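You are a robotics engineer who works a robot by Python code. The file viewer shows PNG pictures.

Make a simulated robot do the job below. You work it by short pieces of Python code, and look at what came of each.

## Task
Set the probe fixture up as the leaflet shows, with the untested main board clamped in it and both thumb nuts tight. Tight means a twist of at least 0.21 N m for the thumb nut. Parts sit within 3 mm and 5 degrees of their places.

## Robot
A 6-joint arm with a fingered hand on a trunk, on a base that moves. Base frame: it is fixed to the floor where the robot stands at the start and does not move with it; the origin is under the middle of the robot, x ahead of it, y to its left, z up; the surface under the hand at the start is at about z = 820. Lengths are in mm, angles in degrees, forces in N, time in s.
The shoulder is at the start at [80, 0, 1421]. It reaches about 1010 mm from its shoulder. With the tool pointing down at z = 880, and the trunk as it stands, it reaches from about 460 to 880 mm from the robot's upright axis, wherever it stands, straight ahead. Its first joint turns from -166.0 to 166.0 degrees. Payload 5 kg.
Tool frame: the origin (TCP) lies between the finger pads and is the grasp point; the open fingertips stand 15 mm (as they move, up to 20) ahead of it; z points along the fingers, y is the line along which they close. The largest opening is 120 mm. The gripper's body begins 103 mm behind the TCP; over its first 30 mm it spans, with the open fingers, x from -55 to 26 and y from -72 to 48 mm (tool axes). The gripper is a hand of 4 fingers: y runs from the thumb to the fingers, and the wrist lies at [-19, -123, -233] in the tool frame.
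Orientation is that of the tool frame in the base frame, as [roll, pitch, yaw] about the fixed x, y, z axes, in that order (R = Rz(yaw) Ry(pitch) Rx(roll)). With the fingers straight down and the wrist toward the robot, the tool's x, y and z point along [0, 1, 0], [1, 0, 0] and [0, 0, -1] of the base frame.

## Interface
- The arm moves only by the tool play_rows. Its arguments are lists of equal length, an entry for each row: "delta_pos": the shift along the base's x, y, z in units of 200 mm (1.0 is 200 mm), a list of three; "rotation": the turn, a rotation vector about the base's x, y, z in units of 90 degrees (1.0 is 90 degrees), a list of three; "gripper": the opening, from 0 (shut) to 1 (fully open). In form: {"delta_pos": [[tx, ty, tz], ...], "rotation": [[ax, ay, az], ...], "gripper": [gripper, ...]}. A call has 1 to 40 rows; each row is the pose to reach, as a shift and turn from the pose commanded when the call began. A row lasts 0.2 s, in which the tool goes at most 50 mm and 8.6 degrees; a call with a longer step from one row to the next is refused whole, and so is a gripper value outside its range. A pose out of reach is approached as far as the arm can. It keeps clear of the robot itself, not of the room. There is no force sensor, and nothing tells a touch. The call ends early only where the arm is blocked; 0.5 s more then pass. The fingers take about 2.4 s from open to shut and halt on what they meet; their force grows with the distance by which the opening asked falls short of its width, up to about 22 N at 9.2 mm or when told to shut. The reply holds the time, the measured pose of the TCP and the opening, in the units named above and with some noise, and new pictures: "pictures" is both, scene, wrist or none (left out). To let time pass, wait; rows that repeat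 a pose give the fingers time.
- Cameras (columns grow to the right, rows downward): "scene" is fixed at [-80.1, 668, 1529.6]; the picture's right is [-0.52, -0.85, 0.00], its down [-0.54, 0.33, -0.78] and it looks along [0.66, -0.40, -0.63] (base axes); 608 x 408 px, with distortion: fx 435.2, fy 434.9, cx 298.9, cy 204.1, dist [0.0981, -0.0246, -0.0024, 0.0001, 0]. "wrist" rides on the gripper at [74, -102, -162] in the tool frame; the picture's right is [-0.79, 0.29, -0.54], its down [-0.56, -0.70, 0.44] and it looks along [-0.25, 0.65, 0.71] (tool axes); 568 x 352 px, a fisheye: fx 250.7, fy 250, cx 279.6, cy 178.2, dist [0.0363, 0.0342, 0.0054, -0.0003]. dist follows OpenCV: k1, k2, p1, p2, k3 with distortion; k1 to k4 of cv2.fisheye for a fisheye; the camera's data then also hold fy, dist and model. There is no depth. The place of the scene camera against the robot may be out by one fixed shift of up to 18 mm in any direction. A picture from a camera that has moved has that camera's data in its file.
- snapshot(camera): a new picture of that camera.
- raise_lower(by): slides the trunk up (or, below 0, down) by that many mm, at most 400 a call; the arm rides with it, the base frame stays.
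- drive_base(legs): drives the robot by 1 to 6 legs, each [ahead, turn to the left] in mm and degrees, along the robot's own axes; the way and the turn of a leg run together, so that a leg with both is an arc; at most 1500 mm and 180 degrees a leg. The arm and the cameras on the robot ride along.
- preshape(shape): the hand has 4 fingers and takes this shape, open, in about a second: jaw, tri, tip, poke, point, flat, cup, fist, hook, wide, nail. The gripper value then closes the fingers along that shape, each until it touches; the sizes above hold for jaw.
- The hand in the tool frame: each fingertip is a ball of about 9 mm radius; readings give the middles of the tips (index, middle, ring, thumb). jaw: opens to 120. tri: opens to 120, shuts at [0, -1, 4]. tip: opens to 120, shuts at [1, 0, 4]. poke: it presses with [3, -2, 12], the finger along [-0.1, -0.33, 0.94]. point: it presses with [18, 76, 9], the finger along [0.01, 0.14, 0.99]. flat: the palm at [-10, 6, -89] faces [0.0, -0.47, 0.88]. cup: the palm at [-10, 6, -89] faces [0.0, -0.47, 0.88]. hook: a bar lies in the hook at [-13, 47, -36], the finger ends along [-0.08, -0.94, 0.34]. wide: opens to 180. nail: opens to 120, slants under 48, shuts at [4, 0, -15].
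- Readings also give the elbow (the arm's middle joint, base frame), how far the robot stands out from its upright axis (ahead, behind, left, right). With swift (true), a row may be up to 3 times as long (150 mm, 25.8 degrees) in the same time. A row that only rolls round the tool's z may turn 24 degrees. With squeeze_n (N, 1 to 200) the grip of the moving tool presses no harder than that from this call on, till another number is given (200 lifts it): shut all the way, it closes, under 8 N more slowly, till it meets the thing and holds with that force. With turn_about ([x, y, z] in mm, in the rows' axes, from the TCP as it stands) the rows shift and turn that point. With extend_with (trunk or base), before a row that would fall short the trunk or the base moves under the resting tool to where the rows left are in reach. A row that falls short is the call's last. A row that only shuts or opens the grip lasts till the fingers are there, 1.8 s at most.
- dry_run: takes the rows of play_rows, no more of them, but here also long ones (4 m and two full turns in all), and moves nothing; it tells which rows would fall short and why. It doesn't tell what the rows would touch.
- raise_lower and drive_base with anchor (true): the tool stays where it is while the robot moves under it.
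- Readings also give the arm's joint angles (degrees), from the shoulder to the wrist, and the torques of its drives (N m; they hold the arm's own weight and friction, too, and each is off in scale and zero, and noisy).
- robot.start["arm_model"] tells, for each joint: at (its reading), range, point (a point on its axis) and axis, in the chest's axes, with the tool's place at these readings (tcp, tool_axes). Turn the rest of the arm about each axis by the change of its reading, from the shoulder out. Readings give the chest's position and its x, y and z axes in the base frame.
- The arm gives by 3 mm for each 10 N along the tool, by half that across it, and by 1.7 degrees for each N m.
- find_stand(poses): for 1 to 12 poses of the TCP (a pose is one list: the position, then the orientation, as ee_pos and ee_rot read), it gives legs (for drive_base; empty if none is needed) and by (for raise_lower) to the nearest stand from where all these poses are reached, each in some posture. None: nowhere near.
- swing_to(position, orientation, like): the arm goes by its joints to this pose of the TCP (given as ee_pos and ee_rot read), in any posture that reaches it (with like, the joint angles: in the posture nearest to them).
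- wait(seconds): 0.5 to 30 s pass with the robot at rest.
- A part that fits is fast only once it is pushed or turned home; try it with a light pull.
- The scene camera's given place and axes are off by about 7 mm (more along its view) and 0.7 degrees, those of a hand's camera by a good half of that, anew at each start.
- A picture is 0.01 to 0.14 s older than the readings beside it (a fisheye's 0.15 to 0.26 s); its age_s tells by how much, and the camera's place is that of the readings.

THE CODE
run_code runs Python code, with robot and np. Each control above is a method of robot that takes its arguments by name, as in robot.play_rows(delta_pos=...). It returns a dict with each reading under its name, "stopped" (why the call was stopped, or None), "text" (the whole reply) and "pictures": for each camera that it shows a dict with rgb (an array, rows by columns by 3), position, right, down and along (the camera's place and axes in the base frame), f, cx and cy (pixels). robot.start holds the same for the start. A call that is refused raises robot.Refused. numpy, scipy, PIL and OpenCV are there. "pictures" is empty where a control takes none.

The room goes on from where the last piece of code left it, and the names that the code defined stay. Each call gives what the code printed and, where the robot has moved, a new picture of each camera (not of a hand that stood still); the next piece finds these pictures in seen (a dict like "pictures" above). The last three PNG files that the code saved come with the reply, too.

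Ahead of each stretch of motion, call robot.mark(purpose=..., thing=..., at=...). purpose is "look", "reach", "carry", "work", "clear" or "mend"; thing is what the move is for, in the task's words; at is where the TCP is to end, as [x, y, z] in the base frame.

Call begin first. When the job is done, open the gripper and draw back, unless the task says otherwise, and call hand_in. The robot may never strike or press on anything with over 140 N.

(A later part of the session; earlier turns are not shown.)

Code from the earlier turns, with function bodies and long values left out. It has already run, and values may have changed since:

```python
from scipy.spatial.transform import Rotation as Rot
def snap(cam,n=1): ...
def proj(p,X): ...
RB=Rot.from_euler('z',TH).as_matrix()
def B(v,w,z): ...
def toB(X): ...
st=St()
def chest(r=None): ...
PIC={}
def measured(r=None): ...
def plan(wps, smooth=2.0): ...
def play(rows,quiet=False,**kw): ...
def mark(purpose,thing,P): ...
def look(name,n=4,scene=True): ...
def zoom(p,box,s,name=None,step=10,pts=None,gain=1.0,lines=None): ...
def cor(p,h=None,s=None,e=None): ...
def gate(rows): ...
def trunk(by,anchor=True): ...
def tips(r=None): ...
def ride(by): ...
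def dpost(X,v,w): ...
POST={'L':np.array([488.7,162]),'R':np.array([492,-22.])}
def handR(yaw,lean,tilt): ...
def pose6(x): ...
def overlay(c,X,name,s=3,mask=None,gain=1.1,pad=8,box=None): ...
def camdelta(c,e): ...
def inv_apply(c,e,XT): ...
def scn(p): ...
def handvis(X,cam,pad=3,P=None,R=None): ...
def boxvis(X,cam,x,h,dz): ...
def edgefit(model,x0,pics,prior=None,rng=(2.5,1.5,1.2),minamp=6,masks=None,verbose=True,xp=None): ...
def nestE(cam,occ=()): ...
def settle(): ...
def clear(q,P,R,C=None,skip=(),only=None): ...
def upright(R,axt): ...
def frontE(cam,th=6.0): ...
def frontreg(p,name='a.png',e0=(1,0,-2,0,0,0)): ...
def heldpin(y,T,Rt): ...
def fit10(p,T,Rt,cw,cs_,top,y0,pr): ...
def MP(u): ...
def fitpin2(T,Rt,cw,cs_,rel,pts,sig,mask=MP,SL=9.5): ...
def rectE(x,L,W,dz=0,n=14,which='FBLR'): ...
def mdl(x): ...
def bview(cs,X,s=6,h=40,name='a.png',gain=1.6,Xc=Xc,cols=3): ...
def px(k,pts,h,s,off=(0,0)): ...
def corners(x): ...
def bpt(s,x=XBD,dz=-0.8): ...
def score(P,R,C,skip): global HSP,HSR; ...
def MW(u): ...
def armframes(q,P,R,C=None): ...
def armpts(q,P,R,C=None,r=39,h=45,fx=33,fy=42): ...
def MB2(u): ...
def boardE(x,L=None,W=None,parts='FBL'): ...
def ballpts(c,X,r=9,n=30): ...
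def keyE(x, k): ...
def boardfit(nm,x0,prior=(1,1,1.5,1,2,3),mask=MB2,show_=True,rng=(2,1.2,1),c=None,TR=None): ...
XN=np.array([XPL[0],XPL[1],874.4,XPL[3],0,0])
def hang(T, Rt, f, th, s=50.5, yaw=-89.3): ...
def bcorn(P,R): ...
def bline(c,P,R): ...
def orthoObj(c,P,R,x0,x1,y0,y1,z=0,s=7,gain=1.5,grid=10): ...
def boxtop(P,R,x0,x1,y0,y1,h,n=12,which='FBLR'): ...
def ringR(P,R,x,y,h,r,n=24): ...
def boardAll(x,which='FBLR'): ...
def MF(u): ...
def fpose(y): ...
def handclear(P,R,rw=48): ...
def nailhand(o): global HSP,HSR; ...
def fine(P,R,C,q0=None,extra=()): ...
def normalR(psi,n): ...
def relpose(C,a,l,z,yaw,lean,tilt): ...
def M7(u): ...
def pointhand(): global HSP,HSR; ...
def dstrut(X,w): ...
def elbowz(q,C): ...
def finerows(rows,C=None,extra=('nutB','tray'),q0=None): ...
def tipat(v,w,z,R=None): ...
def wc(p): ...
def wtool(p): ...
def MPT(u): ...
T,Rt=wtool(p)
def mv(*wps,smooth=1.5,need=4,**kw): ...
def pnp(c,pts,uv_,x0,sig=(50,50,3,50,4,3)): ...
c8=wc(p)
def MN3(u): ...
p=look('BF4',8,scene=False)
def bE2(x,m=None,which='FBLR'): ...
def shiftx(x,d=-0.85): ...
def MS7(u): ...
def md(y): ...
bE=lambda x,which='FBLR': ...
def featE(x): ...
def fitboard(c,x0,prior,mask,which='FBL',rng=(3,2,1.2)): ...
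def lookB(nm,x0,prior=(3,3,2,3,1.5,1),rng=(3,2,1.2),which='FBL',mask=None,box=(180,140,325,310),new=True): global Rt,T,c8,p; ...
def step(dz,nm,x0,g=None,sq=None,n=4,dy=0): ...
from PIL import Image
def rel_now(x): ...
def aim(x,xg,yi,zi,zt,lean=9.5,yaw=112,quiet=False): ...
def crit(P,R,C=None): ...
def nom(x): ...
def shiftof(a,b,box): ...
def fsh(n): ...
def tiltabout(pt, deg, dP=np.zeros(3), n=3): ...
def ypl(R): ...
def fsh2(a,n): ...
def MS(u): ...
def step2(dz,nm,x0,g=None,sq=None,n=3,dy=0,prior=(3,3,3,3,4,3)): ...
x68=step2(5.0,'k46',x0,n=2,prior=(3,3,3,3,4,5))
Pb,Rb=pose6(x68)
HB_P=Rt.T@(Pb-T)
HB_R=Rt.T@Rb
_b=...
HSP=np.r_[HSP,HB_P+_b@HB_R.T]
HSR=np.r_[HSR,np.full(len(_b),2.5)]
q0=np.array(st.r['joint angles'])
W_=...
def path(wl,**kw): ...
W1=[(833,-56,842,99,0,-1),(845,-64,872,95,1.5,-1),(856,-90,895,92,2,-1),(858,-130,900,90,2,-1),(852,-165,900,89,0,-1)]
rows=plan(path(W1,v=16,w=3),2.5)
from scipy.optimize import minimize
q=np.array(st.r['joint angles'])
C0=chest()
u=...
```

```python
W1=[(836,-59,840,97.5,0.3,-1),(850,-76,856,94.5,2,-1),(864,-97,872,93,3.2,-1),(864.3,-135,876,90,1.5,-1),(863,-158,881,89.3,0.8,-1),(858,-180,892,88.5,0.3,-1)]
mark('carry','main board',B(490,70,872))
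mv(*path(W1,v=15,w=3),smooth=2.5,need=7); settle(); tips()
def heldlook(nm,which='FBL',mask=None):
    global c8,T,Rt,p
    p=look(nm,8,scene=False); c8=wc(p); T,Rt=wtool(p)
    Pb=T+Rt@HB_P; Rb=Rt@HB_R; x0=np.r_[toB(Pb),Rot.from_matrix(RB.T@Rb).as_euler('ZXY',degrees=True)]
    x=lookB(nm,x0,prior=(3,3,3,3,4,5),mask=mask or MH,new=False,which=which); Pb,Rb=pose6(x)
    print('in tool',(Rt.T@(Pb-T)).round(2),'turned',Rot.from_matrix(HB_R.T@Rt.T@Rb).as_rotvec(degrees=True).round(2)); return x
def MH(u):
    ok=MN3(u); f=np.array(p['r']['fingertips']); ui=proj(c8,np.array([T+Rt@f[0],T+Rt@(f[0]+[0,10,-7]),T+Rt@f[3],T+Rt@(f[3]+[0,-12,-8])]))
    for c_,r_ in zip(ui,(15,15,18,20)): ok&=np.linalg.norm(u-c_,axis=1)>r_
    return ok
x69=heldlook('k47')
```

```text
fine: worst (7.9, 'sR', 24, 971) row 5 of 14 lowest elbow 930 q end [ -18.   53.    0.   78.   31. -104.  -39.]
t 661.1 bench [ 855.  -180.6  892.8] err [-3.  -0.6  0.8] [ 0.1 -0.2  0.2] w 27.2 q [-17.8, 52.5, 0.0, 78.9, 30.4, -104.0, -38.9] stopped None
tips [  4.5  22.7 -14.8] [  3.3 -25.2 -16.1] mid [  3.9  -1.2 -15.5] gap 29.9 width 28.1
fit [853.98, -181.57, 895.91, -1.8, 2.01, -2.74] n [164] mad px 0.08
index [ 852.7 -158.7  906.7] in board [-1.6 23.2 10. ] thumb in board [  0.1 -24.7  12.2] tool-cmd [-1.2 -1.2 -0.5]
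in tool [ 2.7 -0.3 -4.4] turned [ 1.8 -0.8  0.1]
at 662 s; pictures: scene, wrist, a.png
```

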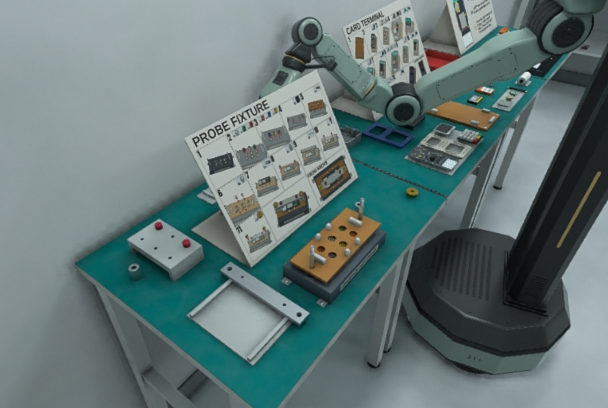

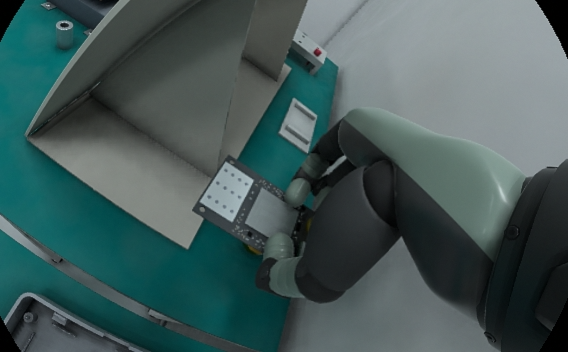

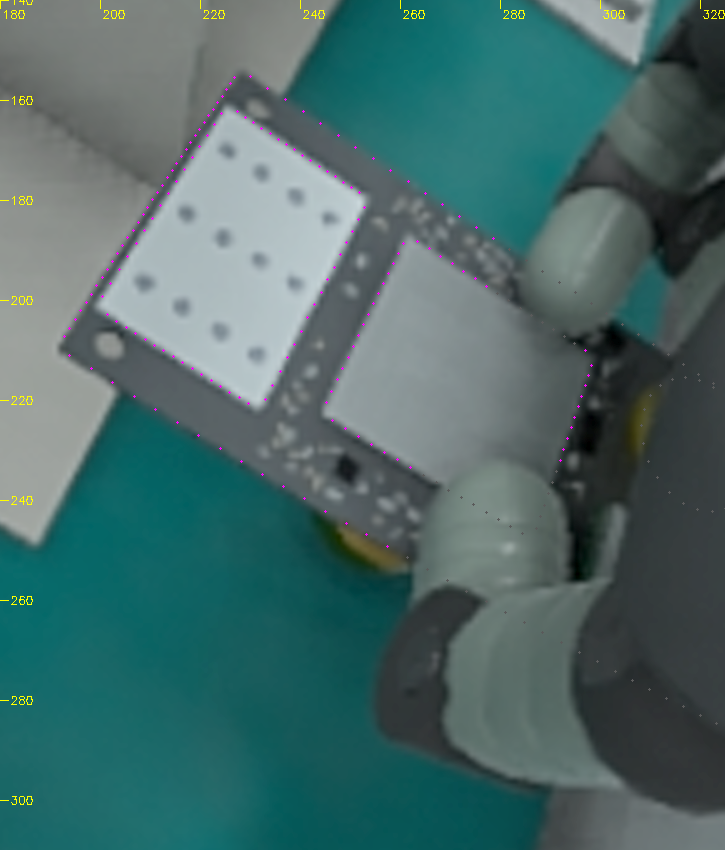

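```python
def bsh(a,n): print(n,'keypad',shiftof(a,n,(214,172,244,205)),'thumb side',shiftof(a,n,(232,222,258,240)),'index side',shiftof(a,n,(254,180,280,198)),'idx',shiftof(a,n,(288,182,306,202)),'th',shiftof(a,n,(268,238,290,256)))
bsh('k45','k46'); bsh('k45','k47')
C=chest(); C[2,3]=1320
W2=[(845,-255,898,86,0,-1),(800,-290,900,83,0,-1),(720,-292,902,79,0,-1),(630,-285,905,69,0,-1),(545,-232,920,46,0,-1),(495,-130,955,20,0,-1),(490,-20,962,5,0,-1),(490,55,950,1.6,-0.5,-1),(490,68,905,1.6,-1,-1)]
rows2=plan(path(W2,v=38,w=6),3)
q=np.array(st.r['joint angles'])
for P,R,g in rows2:
    a=fine(P,R,C,q0=q,extra=('nutB','tray','neigh','greyA','nutA','nest')); q=a[3]; X=toB(P+HSP@R.T); dp=min((dpost(X,*POST[k])-HSR).min() for k in 'LR'); print(toB(P).round(0),a[:3],round(elbowz(q,C)[2]),round(dp,1),q.round(0))
```

```text
k46 keypad [-0. -0.] thumb side [-0.1  0. ] index side [-0.  -0.1] idx [ 0.  -0.2] th [ 0.2 -0.3]
k47 keypad [-0.1  0.6] thumb side [-0.2  0.9] index side [ 0.5 -0. ] idx [-0.7 -2.8] th [0.4 0.1]
[ 857. -186.  893.] (21.2, 'wall', 41) 1036 321.1 [-17.  41.   0.  71.  30. -87. -49.]
[ 854. -204.  894.] (24.3, 'wall', 41) 1026 325.8 [-16.  39.   0.  75.  30. -89. -48.]
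[ 845. -232.  896.] (32.9, 'wall', 41) 1010 332.1 [-14.  35.   0.  81.  30. -92. -47.]
[ 829. -260.  898.] (49.1, 'wall', 41) 991 334.2 [-13.  31.   0.  89.  30. -95. -45.]
[ 803. -280.  900.] (44.4, 'neigh', -5) 973 325.6 [-13.  27.   0.  97.  30. -98. -42.]
[ 769. -289.  901.] (32.5, 'neigh', -5) 957 307.3 [-14.  22.   0. 105.  29. -99. -38.]
[ 734. -291.  902.] (23.7, 'neigh', -5) 945 285.0 [ -16.   18.    0.  112.   27. -100.  -34.]
[ 697. -290.  903.] (16.5, 'neigh', -5) 934 260.9 [ -20.   14.    0.  118.   23. -100.  -28.]
[ 660. -286.  904.] (11.8, 'neigh', -5) 926 237.8 [ -25.   10.    0.  124.   18. -100.  -21.]
[ 631. -279.  906.] (9.5, 'neigh', -6) 922 216.7 [-30.   8.   0. 128.  12. -99. -14.]
[ 604. -269.  910.] (8.5, 'neigh', -6) 920 194.7 [-36.   6.   0. 130.   5. -99.  -6.]
[ 583. -256.  913.] (9.5, 'neigh', -6) 920 173.7 [ -42.    6.    0.  131.   -2. -100.    2.]
[ 562. -241.  918.] (12.3, 'neigh', -6) 921 152.1 [ -49.    7.    0.  131.  -10. -101.   11.]
[ 544. -223.  923.] (17.5, 'neigh', -6) 925 129.4 [ -55.    9.    0.  129.  -17. -103.   18.]
[ 531. -203.  930.] (25.0, 'neigh', -6) 931 106.4 [ -59.   13.    0.  126.  -23. -106.   25.]
[ 519. -180.  938.] (35.7, 'neigh', -6) 941 81.5 [ -63.   17.    0.  122.  -29. -108.   31.]
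[ 509. -157.  945.] (48.2, 'neigh', -6) 952 59.6 [ -66.   21.    0.  117.  -33. -111.   37.]
[ 500. -130.  952.] (np.float64(-50.14919905704552), 'reach', 0) 968 37.4 [ -69.   25.    0.  110.  -37. -112.   43.]
[494. -98. 957.] (np.float64(-50.74604685339092), 'reach', 0) 988 25.4 [ -70.   30.    0.  102.  -39. -113.   50.]
[492. -64. 959.] (np.float64(-50.25997050349264), 'reach', 0) 1012 32.0 [ -71.   36.    0.   92.  -40. -112.   56.]
[491. -26. 959.] (85.6, 'nest', 24) 1041 32.5 [ -72.   41.    0.   81.  -41. -110.   63.]
[490.  10. 956.] (82.5, 'nest', 24) 1073 34.5 [ -72.   47.    0.   68.  -40. -107.   70.]
[490.  39. 943.] (70.1, 'nest', 24) 1101 14.6 [ -72.   52.    0.   57.  -39. -102.   76.]
[490.  59. 926.] (53.0, 'nest', 24) 1125 16.2 [-72.  56.   0.  46. -38. -97.  81.]
[490.  66. 911.] (38.7, 'nest', 24) 1135 23.0 [-72.  58.   0.  40. -38. -94.  84.]
[490.  68. 905.] (32.5, 'nest', 24) 1138 22.8 [-72.  58.   0.  38. -38. -93.  85.]
at 662 s; pictures: none, as the robot has not moved
```

```python
st.r=robot.wait(seconds=1.0); tips()
x70=heldlook('k48'); bsh('k47','k48'); bsh('k45','k48')
```

```text
tips [  4.5  22.7 -14.8] [  3.3 -25.2 -16.1] mid [  3.9  -1.2 -15.5] gap 29.9 width 28.1
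fit [854.02, -181.5, 895.87, -1.82, 2.12, -2.84] n [161] mad px 0.08
index [ 852.7 -158.7  906.7] in board [-1.6 23.2 10.1] thumb in board [  0.1 -24.7  12.3] tool-cmd [-1.2 -1.2 -0.4]
in tool [ 2.7 -0.3 -4.3] turned [ 1.9 -0.9  0.1]
k48 keypad [-0.  0.] thumb side [-0.  0.] index side [-0.  0.] idx [ 0. -0.] th [ 0. -0.]
k48 keypad [-0.1  0.6] thumb side [-0.2  0.9] index side [0.5 0. ] idx [-0.6 -3.2] th [0.4 0.1]
at 663 s; pictures: scene, wrist, a.png
```

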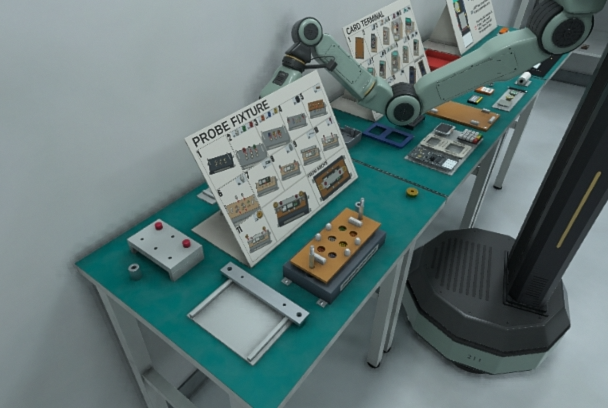

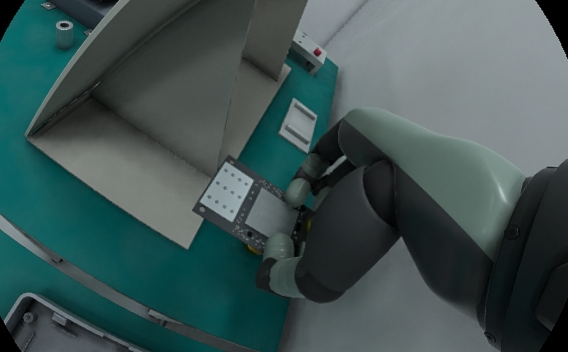

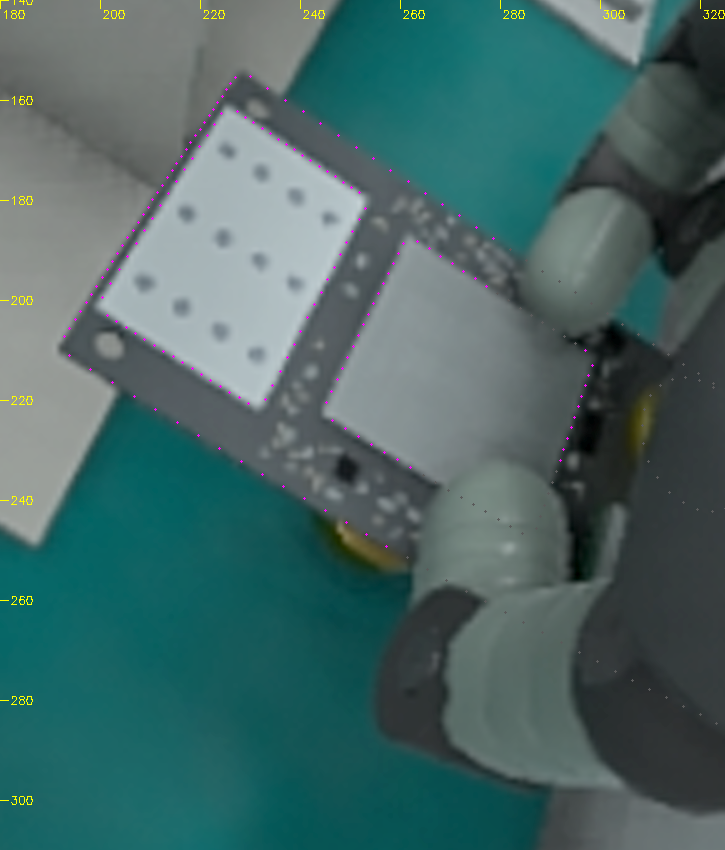

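```python
C=chest(); C[2,3]=1340
print(fine(B(490,70,868),handR(1.6,0,-1),C,q0=q))
trunk(1340-chest()[2,3]); settle(); tips(); print(toB(st.P),toB(measured()[0]))
x71=heldlook('k49'); bsh('k48','k49')
```

```text
(np.float64(-58.49631909405313), 'reach', 0, array([-72.1,  65.6,   0. ,  12.5, -38.8, -79.4,  95.7]))
t 666.0 bench [ 855.9 -180.2  893.9] err [-2.1 -0.2  1.9] [-0.1 -0.1  0.3] w 28.1 q [-17.8, 40.3, 0.0, 68.6, 29.5, -84.5, -50.1] stopped None
[501.3, -554.2, 1337.0] [-617.0, 223.0]
tips [  4.5  22.7 -14.8] [  3.3 -25.2 -16.1] mid [  3.9  -1.2 -15.5] gap 29.9 width 28.1
[ 858. -180.  892.] [ 856.  -180.1  894.2]
fit [853.39, -181.79, 896.23, -1.7, 2.22, -2.77] n [165] mad px 0.07
index [ 852.  -158.9  907. ] in board [-1.5 23.3  9.9] thumb in board [  0.  -24.6  12.2] tool-cmd [-1.9 -1.4 -0.2]
in tool [ 2.7 -0.3 -4.4] turned [ 2.  -0.8  0.2]
k49 keypad [0.  0.1] thumb side [0.  0.1] index side [0. 0.] idx [-0.3  0.6] th [-0.1 -0.1]
at 667 s; pictures: scene, wrist, a.png
```

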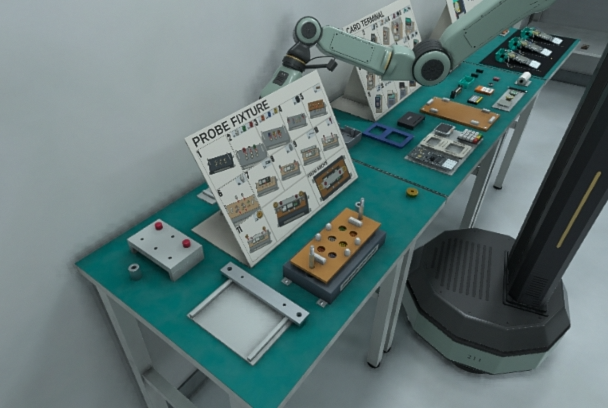

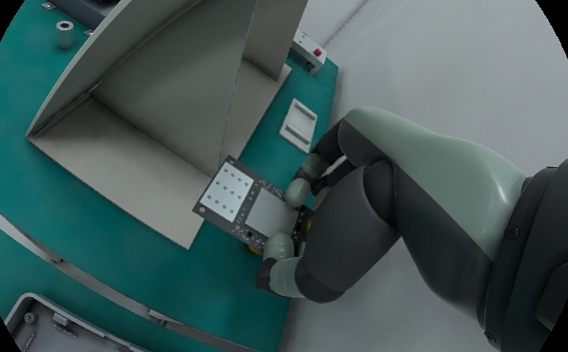

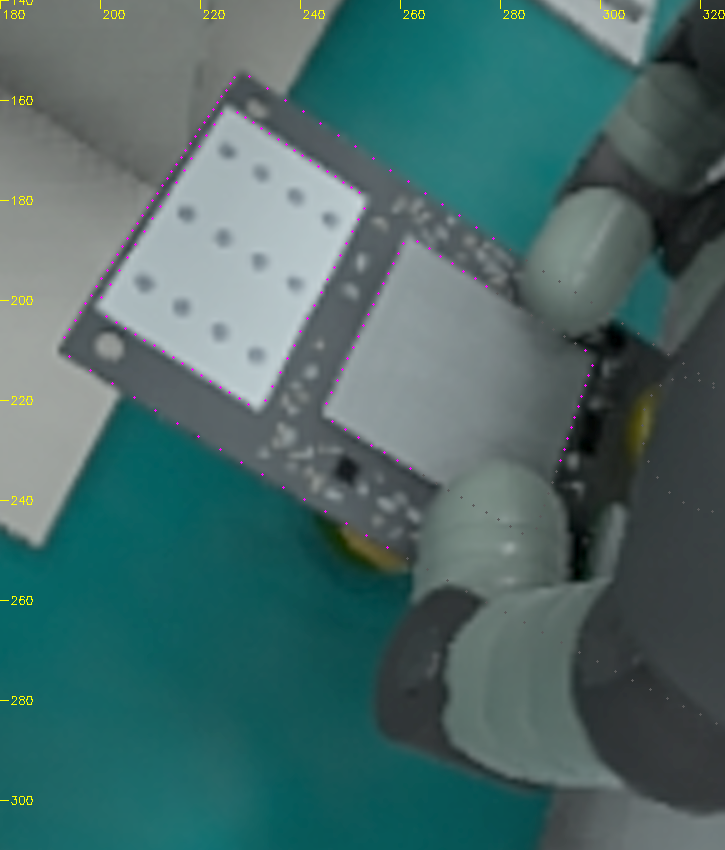

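```python
W2=[(845,-255,896,86,0,-1),(800,-290,898,83,-0.5,-0.5),(720,-292,900,79,-1,0),(630,-285,903,69,-1.5,0),(545,-232,916,46,-2,0.3),(497,-130,945,20,-2.5,0.7),(491,-20,952,5,-2.5,0.7),(491,66,952,1.8,-2.5,0.7)]
rows2=plan(path(W2,v=32,w=5),3.5)
m,q=finerows(rows2,extra=('nutB','tray','neigh','greyA','nutA','nest'))
print(min(min((dpost(toB(P+HSP@R.T),*POST[k])-HSR).min() for k in 'LR') for P,R,g in rows2))
gate(rows2); assert m>5
play(rows2); settle(); tips()
x72=heldlook('k50'); bsh('k49','k50')
```

```text
fine: worst (15.1, 'leaf', 5, 944) row 9 of 29 lowest elbow 935 q end [-72.  57.   0.  46. -36. -97.  81.]
18.766718138539762
t 672.8 bench [488.1  66.9 953.9] err [-2.9  0.9  1.9] [-0.2 -0.2 -0. ] w 27.8 q [-71.8, 56.8, 0.0, 46.6, -36.7, -97.3, 81.3] stopped None
tips [  4.5  22.7 -14.8] [  3.3 -25.2 -16.1] mid [  3.9  -1.2 -15.5] gap 29.9 width 27.8
fit [489.27, 67.55, 955.41, -88.36, -0.4, 0.71] n [155] mad px 0.08
index [512.2  69.6 965.8] in board [-1.5 22.9 10.6] thumb in board [ -0.1 -25.   11.9] tool-cmd [-1.5 -1.  -0.9]
in tool [ 2.8 -0.2 -4.2] turned [ 0.9 -0.3  0.2]
k50 keypad [-0.1 -0.2] thumb side [ 0.4 -0.5] index side [-2.7  6.6] idx [-0.2 -0.3] th [ 1.3 -2.8]
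at 673 s; pictures: scene, wrist, a.png
```

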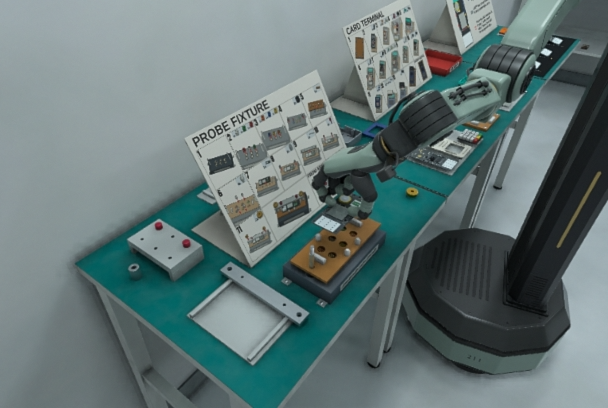

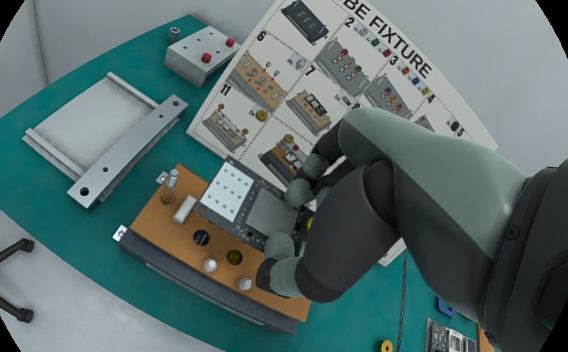

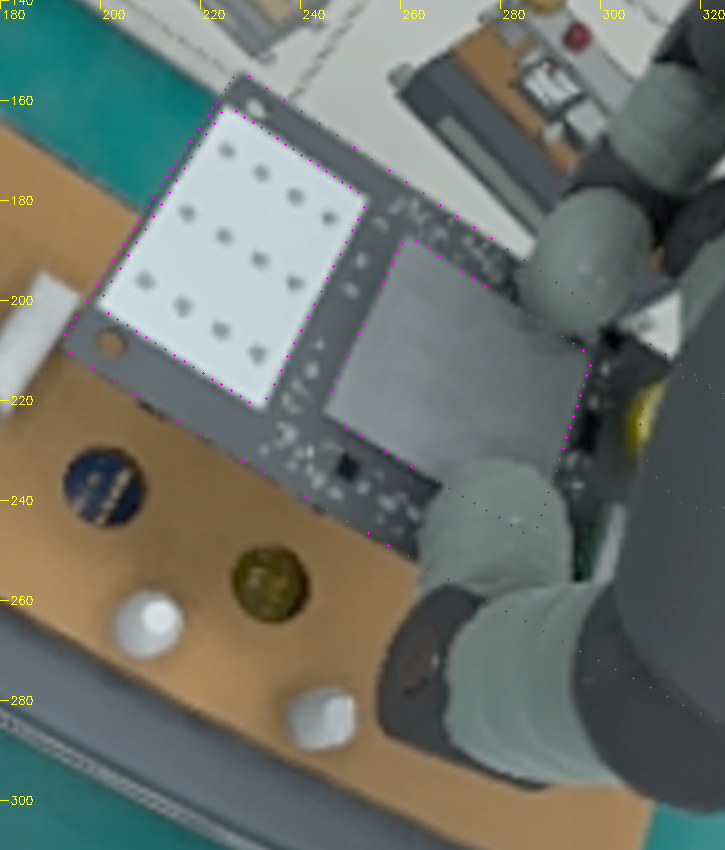

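```python
ride(-54); settle()
x73=heldlook('k51')
Image.fromarray(zoom(c8,(110,130,340,340),5,gain=1.1,step=20)).save('b.png')
```

```text
t 674.6 bench [488.3  65.6 900.2] err [-2.7 -0.4  2.2] [-0.2 -0.2  0.1] w 27.8 q [-71.8, 56.6, 0.0, 46.7, -36.6, -97.1, 81.3] stopped None
chest z 1283.3
fit [489.25, 67.71, 901.61, -88.29, -0.07, 0.52] n [153] mad px 0.08
index [512.1  69.8 912.1] in board [-1.5 22.9 10.5] thumb in board [ -0.1 -25.   12.1] tool-cmd [-1.6 -0.9 -0.7]
in tool [ 2.8 -0.1 -4.2] turned [ 1.2 -0.4  0.4]
at 675 s; pictures: scene, wrist, a.png, b.png
```

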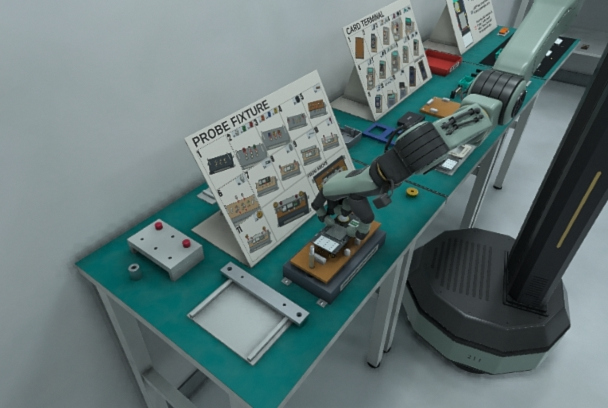

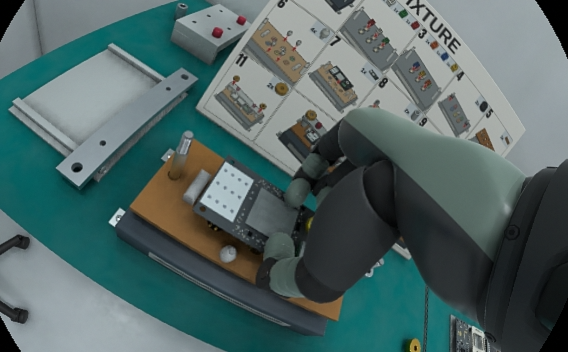

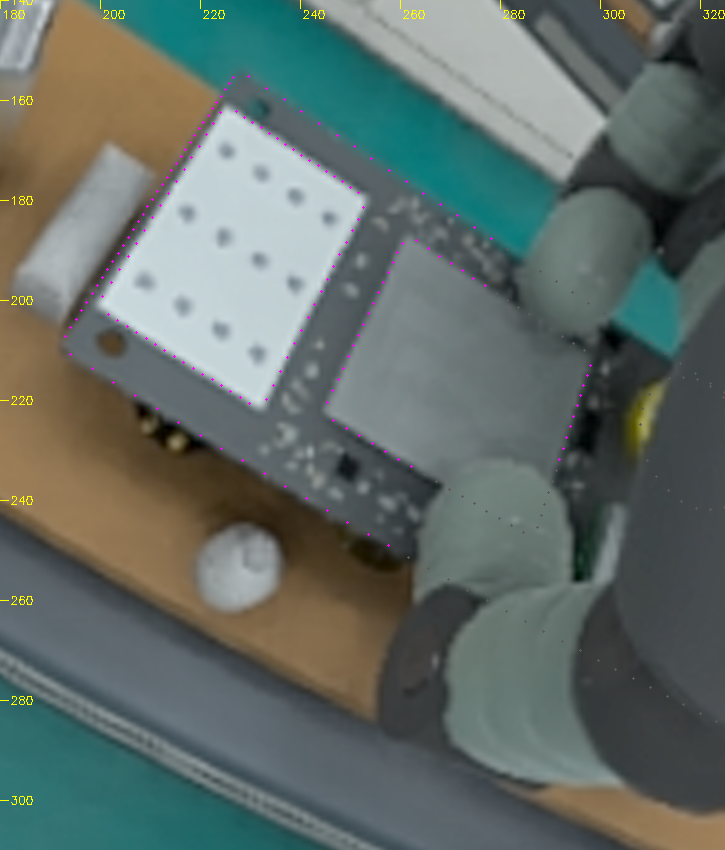

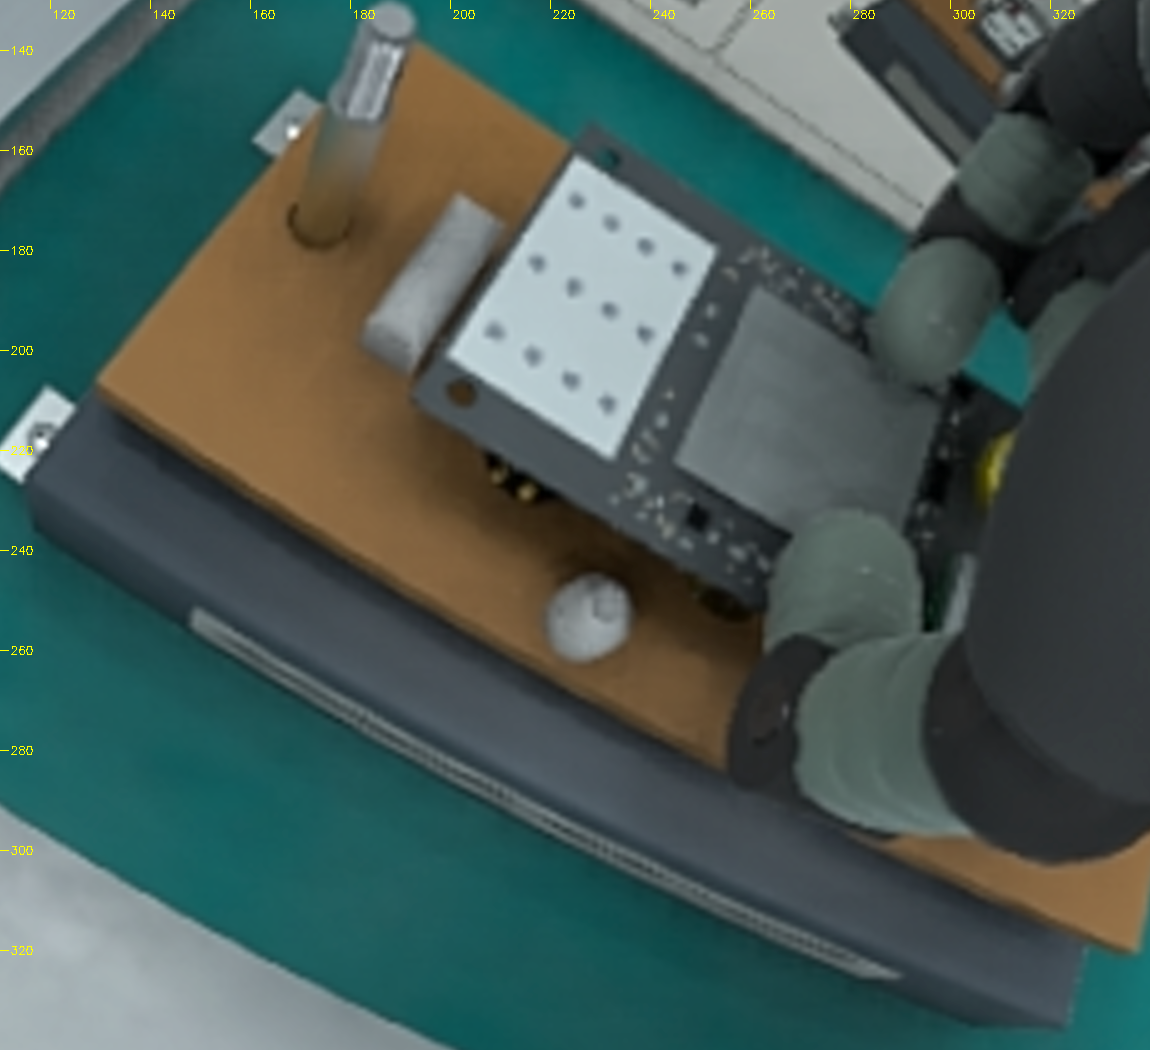

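```python
def boardreg(nm,xb,show_=True):
    pp=PIC[nm]; c=cor(pp); X,Tt=nestE(c['position']); v=boxvis(X,c['position'],xb,[68,33,4],0); XT=(X[v],Tt[v])
    e=edgefit(lambda e:[inv_apply(c,e,XT)],np.array([0,0,-2,0,0,0.]),[c],[3,3,3,.15,.15,.15],rng=(4,2.5,1.3,1),masks=[MH],minamp=4)
    cr=camdelta(c,e); x=fitboard(cr,xb,(4,4,4,3,4,5),MH,'FBL',(3,2,1.2))
    if show_: overlay(cr,np.r_[XT[0],bE(x)[0]],'a.png',5,MH,gain=1.1,box=(110,120,345,340))
    Pb,Rb=pose6(x); Pn,Rn=pose6(XN); print('board minus nest (x_b,y_b,z)',(Rn.T@(Pb-Pn)).round(2),'angles',(x[3:]-XN[3:]).round(2)); return x,cr
x74,cr=boardreg('k51',x73)
```

```text
fit [0.02, -0.43, -1.87, 0.14, 0.03, 0.02] n [92] mad px 0.11
fit [489.16, 67.72, 901.86, -88.28, -0.06, 0.7] n [154] mad px 0.09
board minus nest (x_b,y_b,z) [ 1.9 -1.1 27.5] angles [ 0.6 -0.1  0.7]
at 675 s; pictures: a.png
```

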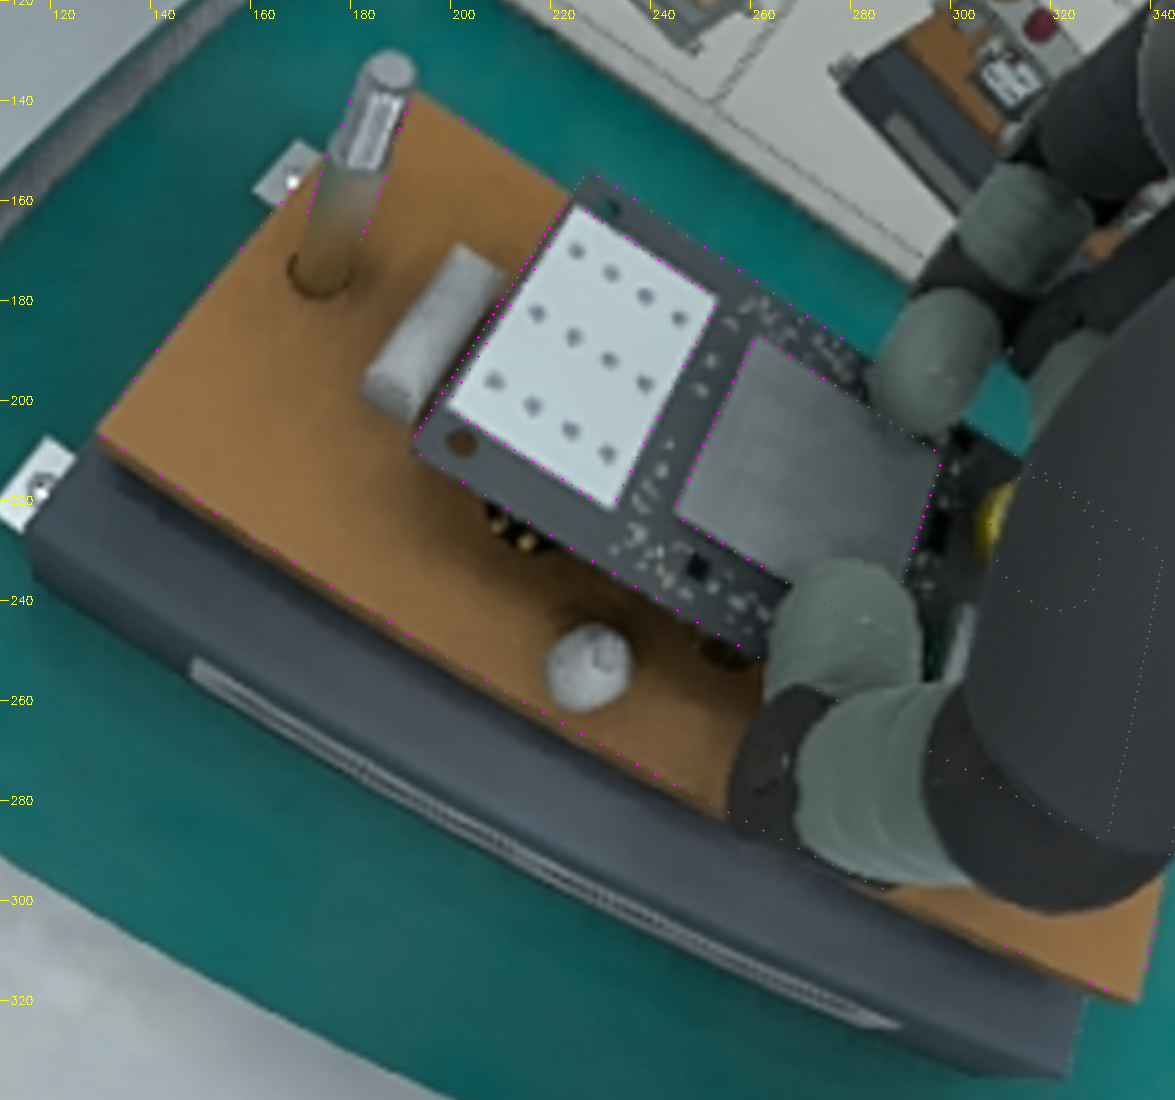

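```python
def both(nm,xb,show_=True):
    pp=PIC[nm]
    if 'scene' not in pp: pp['scene']=snap('scene',10)
    x,cr=boardreg(nm,xb,False)
    s=scn(pp); X,Tt=nestE(s['position']); ok=handvis(X,s['position'])&boxvis(X,s['position'],x,[68,33,4],0)
    e=edgefit(lambda e:[inv_apply(s,e,(X[ok],Tt[ok]))],np.zeros(6),[s],[.6,.6,.6,.02,.02,.02],rng=(1.3,1),masks=[None],minamp=4); sr=camdelta(s,e)
    Xb=bE(x,'FBL')[0]; Pb,Rb=pose6(x); vis=((Xb-Pb)@Rb[:,0]<-22)
    def mdl(x):
        a=bE(x,'FBL'); return [a,(a[0][vis],a[1][vis])]
    x2=edgefit(mdl,x,[cr,sr],(4,4,4,3,4,5),rng=(1.3,1,.8),masks=[MH,None],minamp=5)
    xs=edgefit(lambda u:[mdl(np.r_[u[:2],x[2:]])[1]],x[:2],[sr],(4,4),rng=(1.3,1,.8),masks=[None],minamp=5)
    if show_: overlay(sr,np.r_[X[ok],Xb[vis]],'b.png',10,gain=1.2,box=(290,205,390,290))
    Pn,Rn=pose6(XN)
    for l,xx in (('joint',x2),('scene only',np.r_[xs,x[2:]])): print(l,(Rn.T@(pose6(xx)[0]-Pn)).round(2),(xx[3:]-XN[3:]).round(2))
    return x2,cr,sr
x75,cr,sr=both('k51',x74)
```

```text
fit [0.02, -0.43, -1.87, 0.14, 0.03, 0.02] n [92] mad px 0.11
fit [489.16, 67.73, 901.85, -88.27, -0.05, 0.71] n [154] mad px 0.08
board minus nest (x_b,y_b,z) [ 1.9 -1.1 27.4] angles [ 0.6 -0.1  0.7]
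fit [0.36, 0.27, -0.19, 0.01, -0.0, 0.01] n [147] mad px 0.13
fit [488.35, 67.86, 902.64, -88.0, -0.79, 1.87] n [153, 140] mad px 0.2
fit [489.48, 65.94] n [141] mad px 0.18
joint [ 1.8 -1.9 28.2] [ 0.9 -0.8  1.9]
scene only [ 3.7 -0.8 27.4] [ 0.6 -0.1  0.7]
at 675 s; pictures: b.png
```

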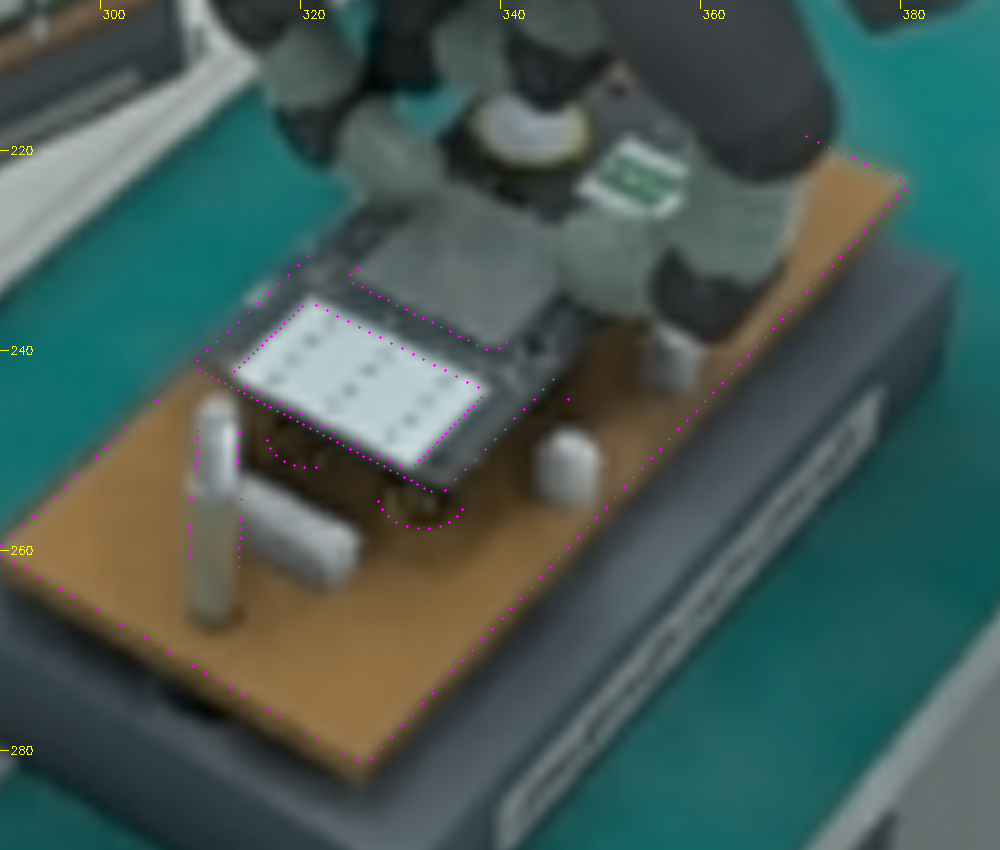

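```python
def movefrom(xnow,xgoal):
    P0,R0=pose6(xnow); P1,R1=pose6(xgoal); dR=R1@R0.T
    return P1+dR@(st.P-P0),dR@st.R
xn=np.array([488.65,67.8,902.3,-88.15,-0.4,1.3]); xg=XN.copy(); xg[2]+=12.5
Pa,Ra=movefrom(xn,xg); print(toB(Pa),ypl(Ra))
mark('carry','main board',Pa-[0,0,12.5])
rows=plan([dict(P=Pa+[0,0,9],R=Ra,v=5),dict(P=Pa,v=5)],1.5); gate(rows); play(rows); settle()
x76=heldlook('k52'); x77,cr,sr=both('k52',x76)
overlay(cr,bE(x77)[0],'a.png',5,MH,gain=1.1,box=(150,130,330,300))
```

```text
[492.6  67.7 882.7] [ 1.1 -1.2  0.3]
t 676.4 bench [489.7  66.8 884.6] err [-2.9 -0.9  1.9] [ 0.1  0.1 -0.1] w 27.8 q [-71.7, 58.5, 0.0, 40.2, -36.6, -94.7, 84.0] stopped None
fit [489.62, 69.9, 886.49, -89.21, -0.19, -0.46] n [161] mad px 0.11
index [512.8  71.8 896.7] in board [-1.5 23.2 10.3] thumb in board [  0.  -24.7  11.8] tool-cmd [-2.5 -0.6 -0.7]
in tool [ 2.8 -0.4 -4.4] turned [ 1.1 -0.3  0.2]
fit [0.58, 0.3, -1.87, 0.12, -0.06, -0.04] n [104] mad px 0.12
fit [490.49, 70.17, 886.92, -89.25, -0.1, -0.37] n [161] mad px 0.1
board minus nest (x_b,y_b,z) [-0.5  0.3 12.5] angles [-0.4 -0.1 -0.4]
fit [0.2, 0.21, -0.07, 0.0, -0.0, 0.0] n [126] mad px 0.1
fit [490.02, 70.28, 887.53, -89.04, -0.58, 0.19] n [164, 133] mad px 0.17
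fit [490.67, 68.94] n [130] mad px 0.1
joint [-0.6 -0.2 13.1] [-0.2 -0.6  0.2]
scene only [ 0.7  0.4 12.5] [-0.4 -0.1 -0.4]
at 677 s; pictures: scene, wrist, b.png, a.png
```

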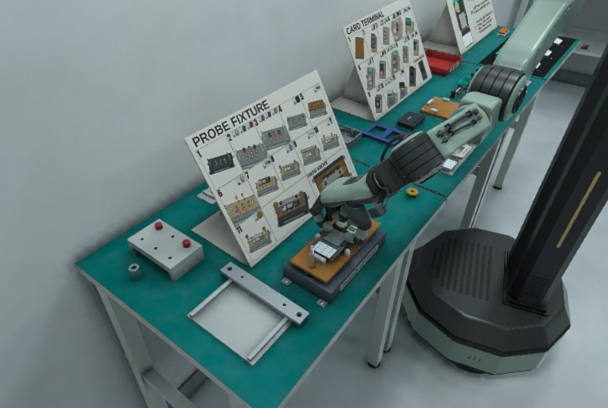

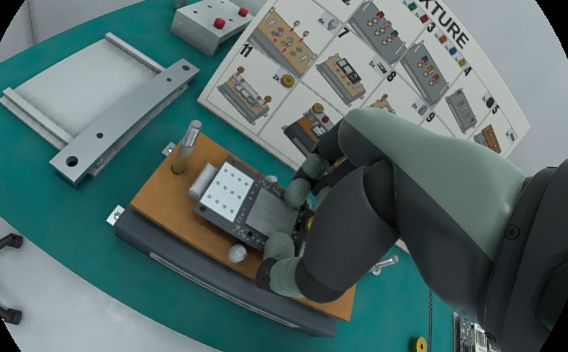

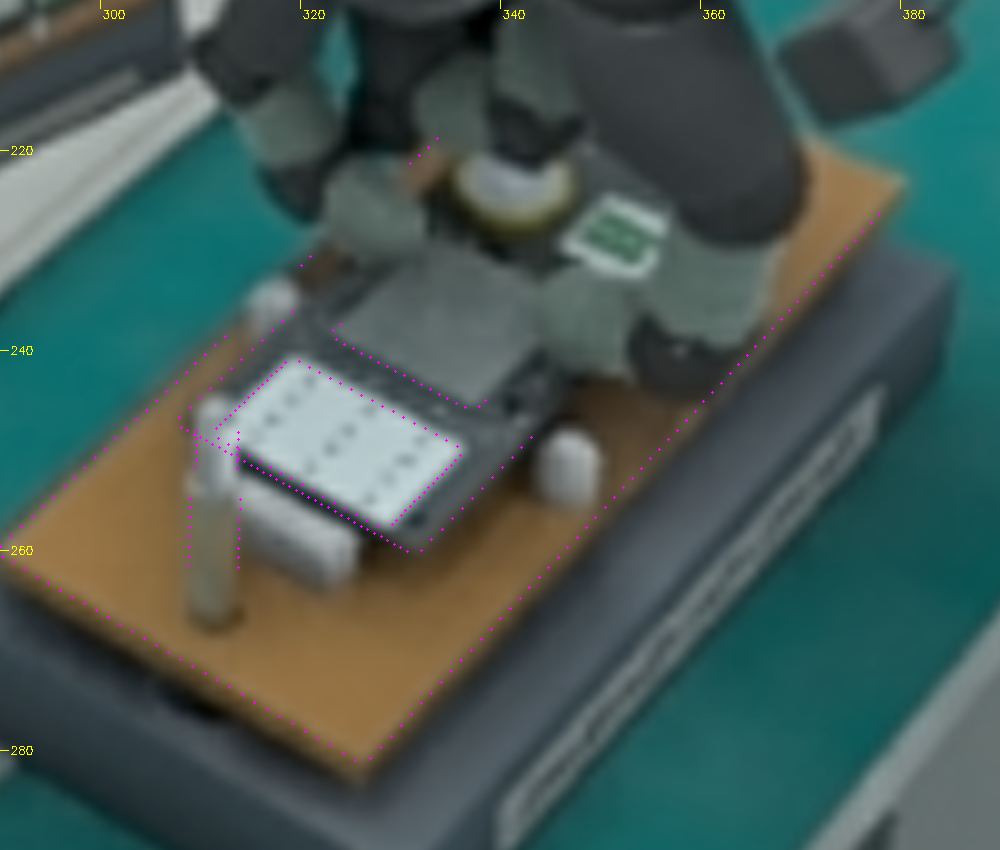

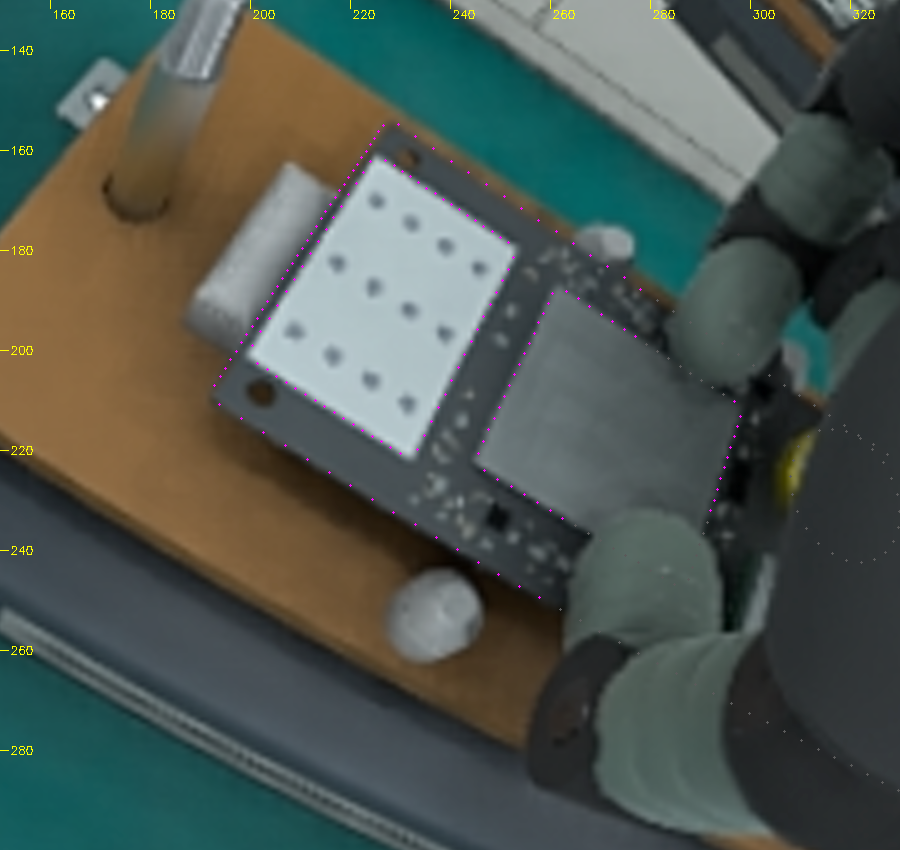

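```python
xn=np.array([490.25,70.15,887.2,-89.15,-0.3,-0.1]); xg=XN.copy(); xg[2]+=0.6
Pa,Ra=movefrom(xn,xg); print(toB(Pa),ypl(Ra)); print(st.r['joint torques'])
rows=plan([dict(P=Pa+[0,0,8],R=Ra,v=3.5),dict(P=Pa,v=3)],1.2); gate(rows); play(rows); settle(); tips(); print(st.r['joint torques'])
x78=heldlook('k53'); x79,cr,sr=both('k53',x78)
overlay(cr,bE(x79)[0],'a.png',5,MH,gain=1.1,box=(150,130,330,300))
```

```text
[492.6  67.3 870.5] [ 1.4 -1.3 -0. ]
[1.08, 33.22, 0.59, 8.99, -1.54, 0.36, -0.07]
t 678.3 bench [490.1  67.7 871.8] err [-2.5  0.4  1.3] [ 0.  -0.1 -0.1] w 27.7 q [-71.8, 58.0, 0.0, 39.0, -37.0, -93.2, 84.7] stopped None
tips [  4.5  22.7 -14.8] [  1.9 -25.  -15. ] mid [  3.2  -1.2 -14.9] gap 29.8 width 27.7
[1.47, 33.56, 0.72, 8.46, -1.57, 0.06, -0.15]
fit [492.76, 67.92, 874.52, -86.94, -0.13, -0.96] n [156] mad px 0.09
index [515.8  70.5 885. ] in board [-1.2 23.2 10.5] thumb in board [ -0.1 -24.6  10.5] tool-cmd [ 0.6 -1.4 -0.4]
in tool [ 2.2 -0.4 -4.4] turned [ 0.6 -0.8  2.3]
fit [-1.49, -0.36, -1.78, 0.22, 0.21, 0.1] n [125] mad px 0.12
fit [490.98, 69.05, 874.41, -86.84, -0.24, -0.69] n [156] mad px 0.08
board minus nest (x_b,y_b,z) [0.6 0.7 0. ] angles [ 2.  -0.2 -0.7]
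fit [0.24, 0.54, -0.22, 0.01, -0.0, 0.01] n [118] mad px 0.12
fit [490.79, 69.1, 874.76, -86.84, -0.4, -0.74] n [163, 109] mad px 0.16
fit [491.19, 68.52] n [105] mad px 0.08
joint [0.6 0.6 0.4] [ 2.  -0.4 -0.7]
scene only [1.2 0.9 0. ] [ 2.  -0.2 -0.7]
at 679 s; pictures: scene, wrist, b.png, a.png
```

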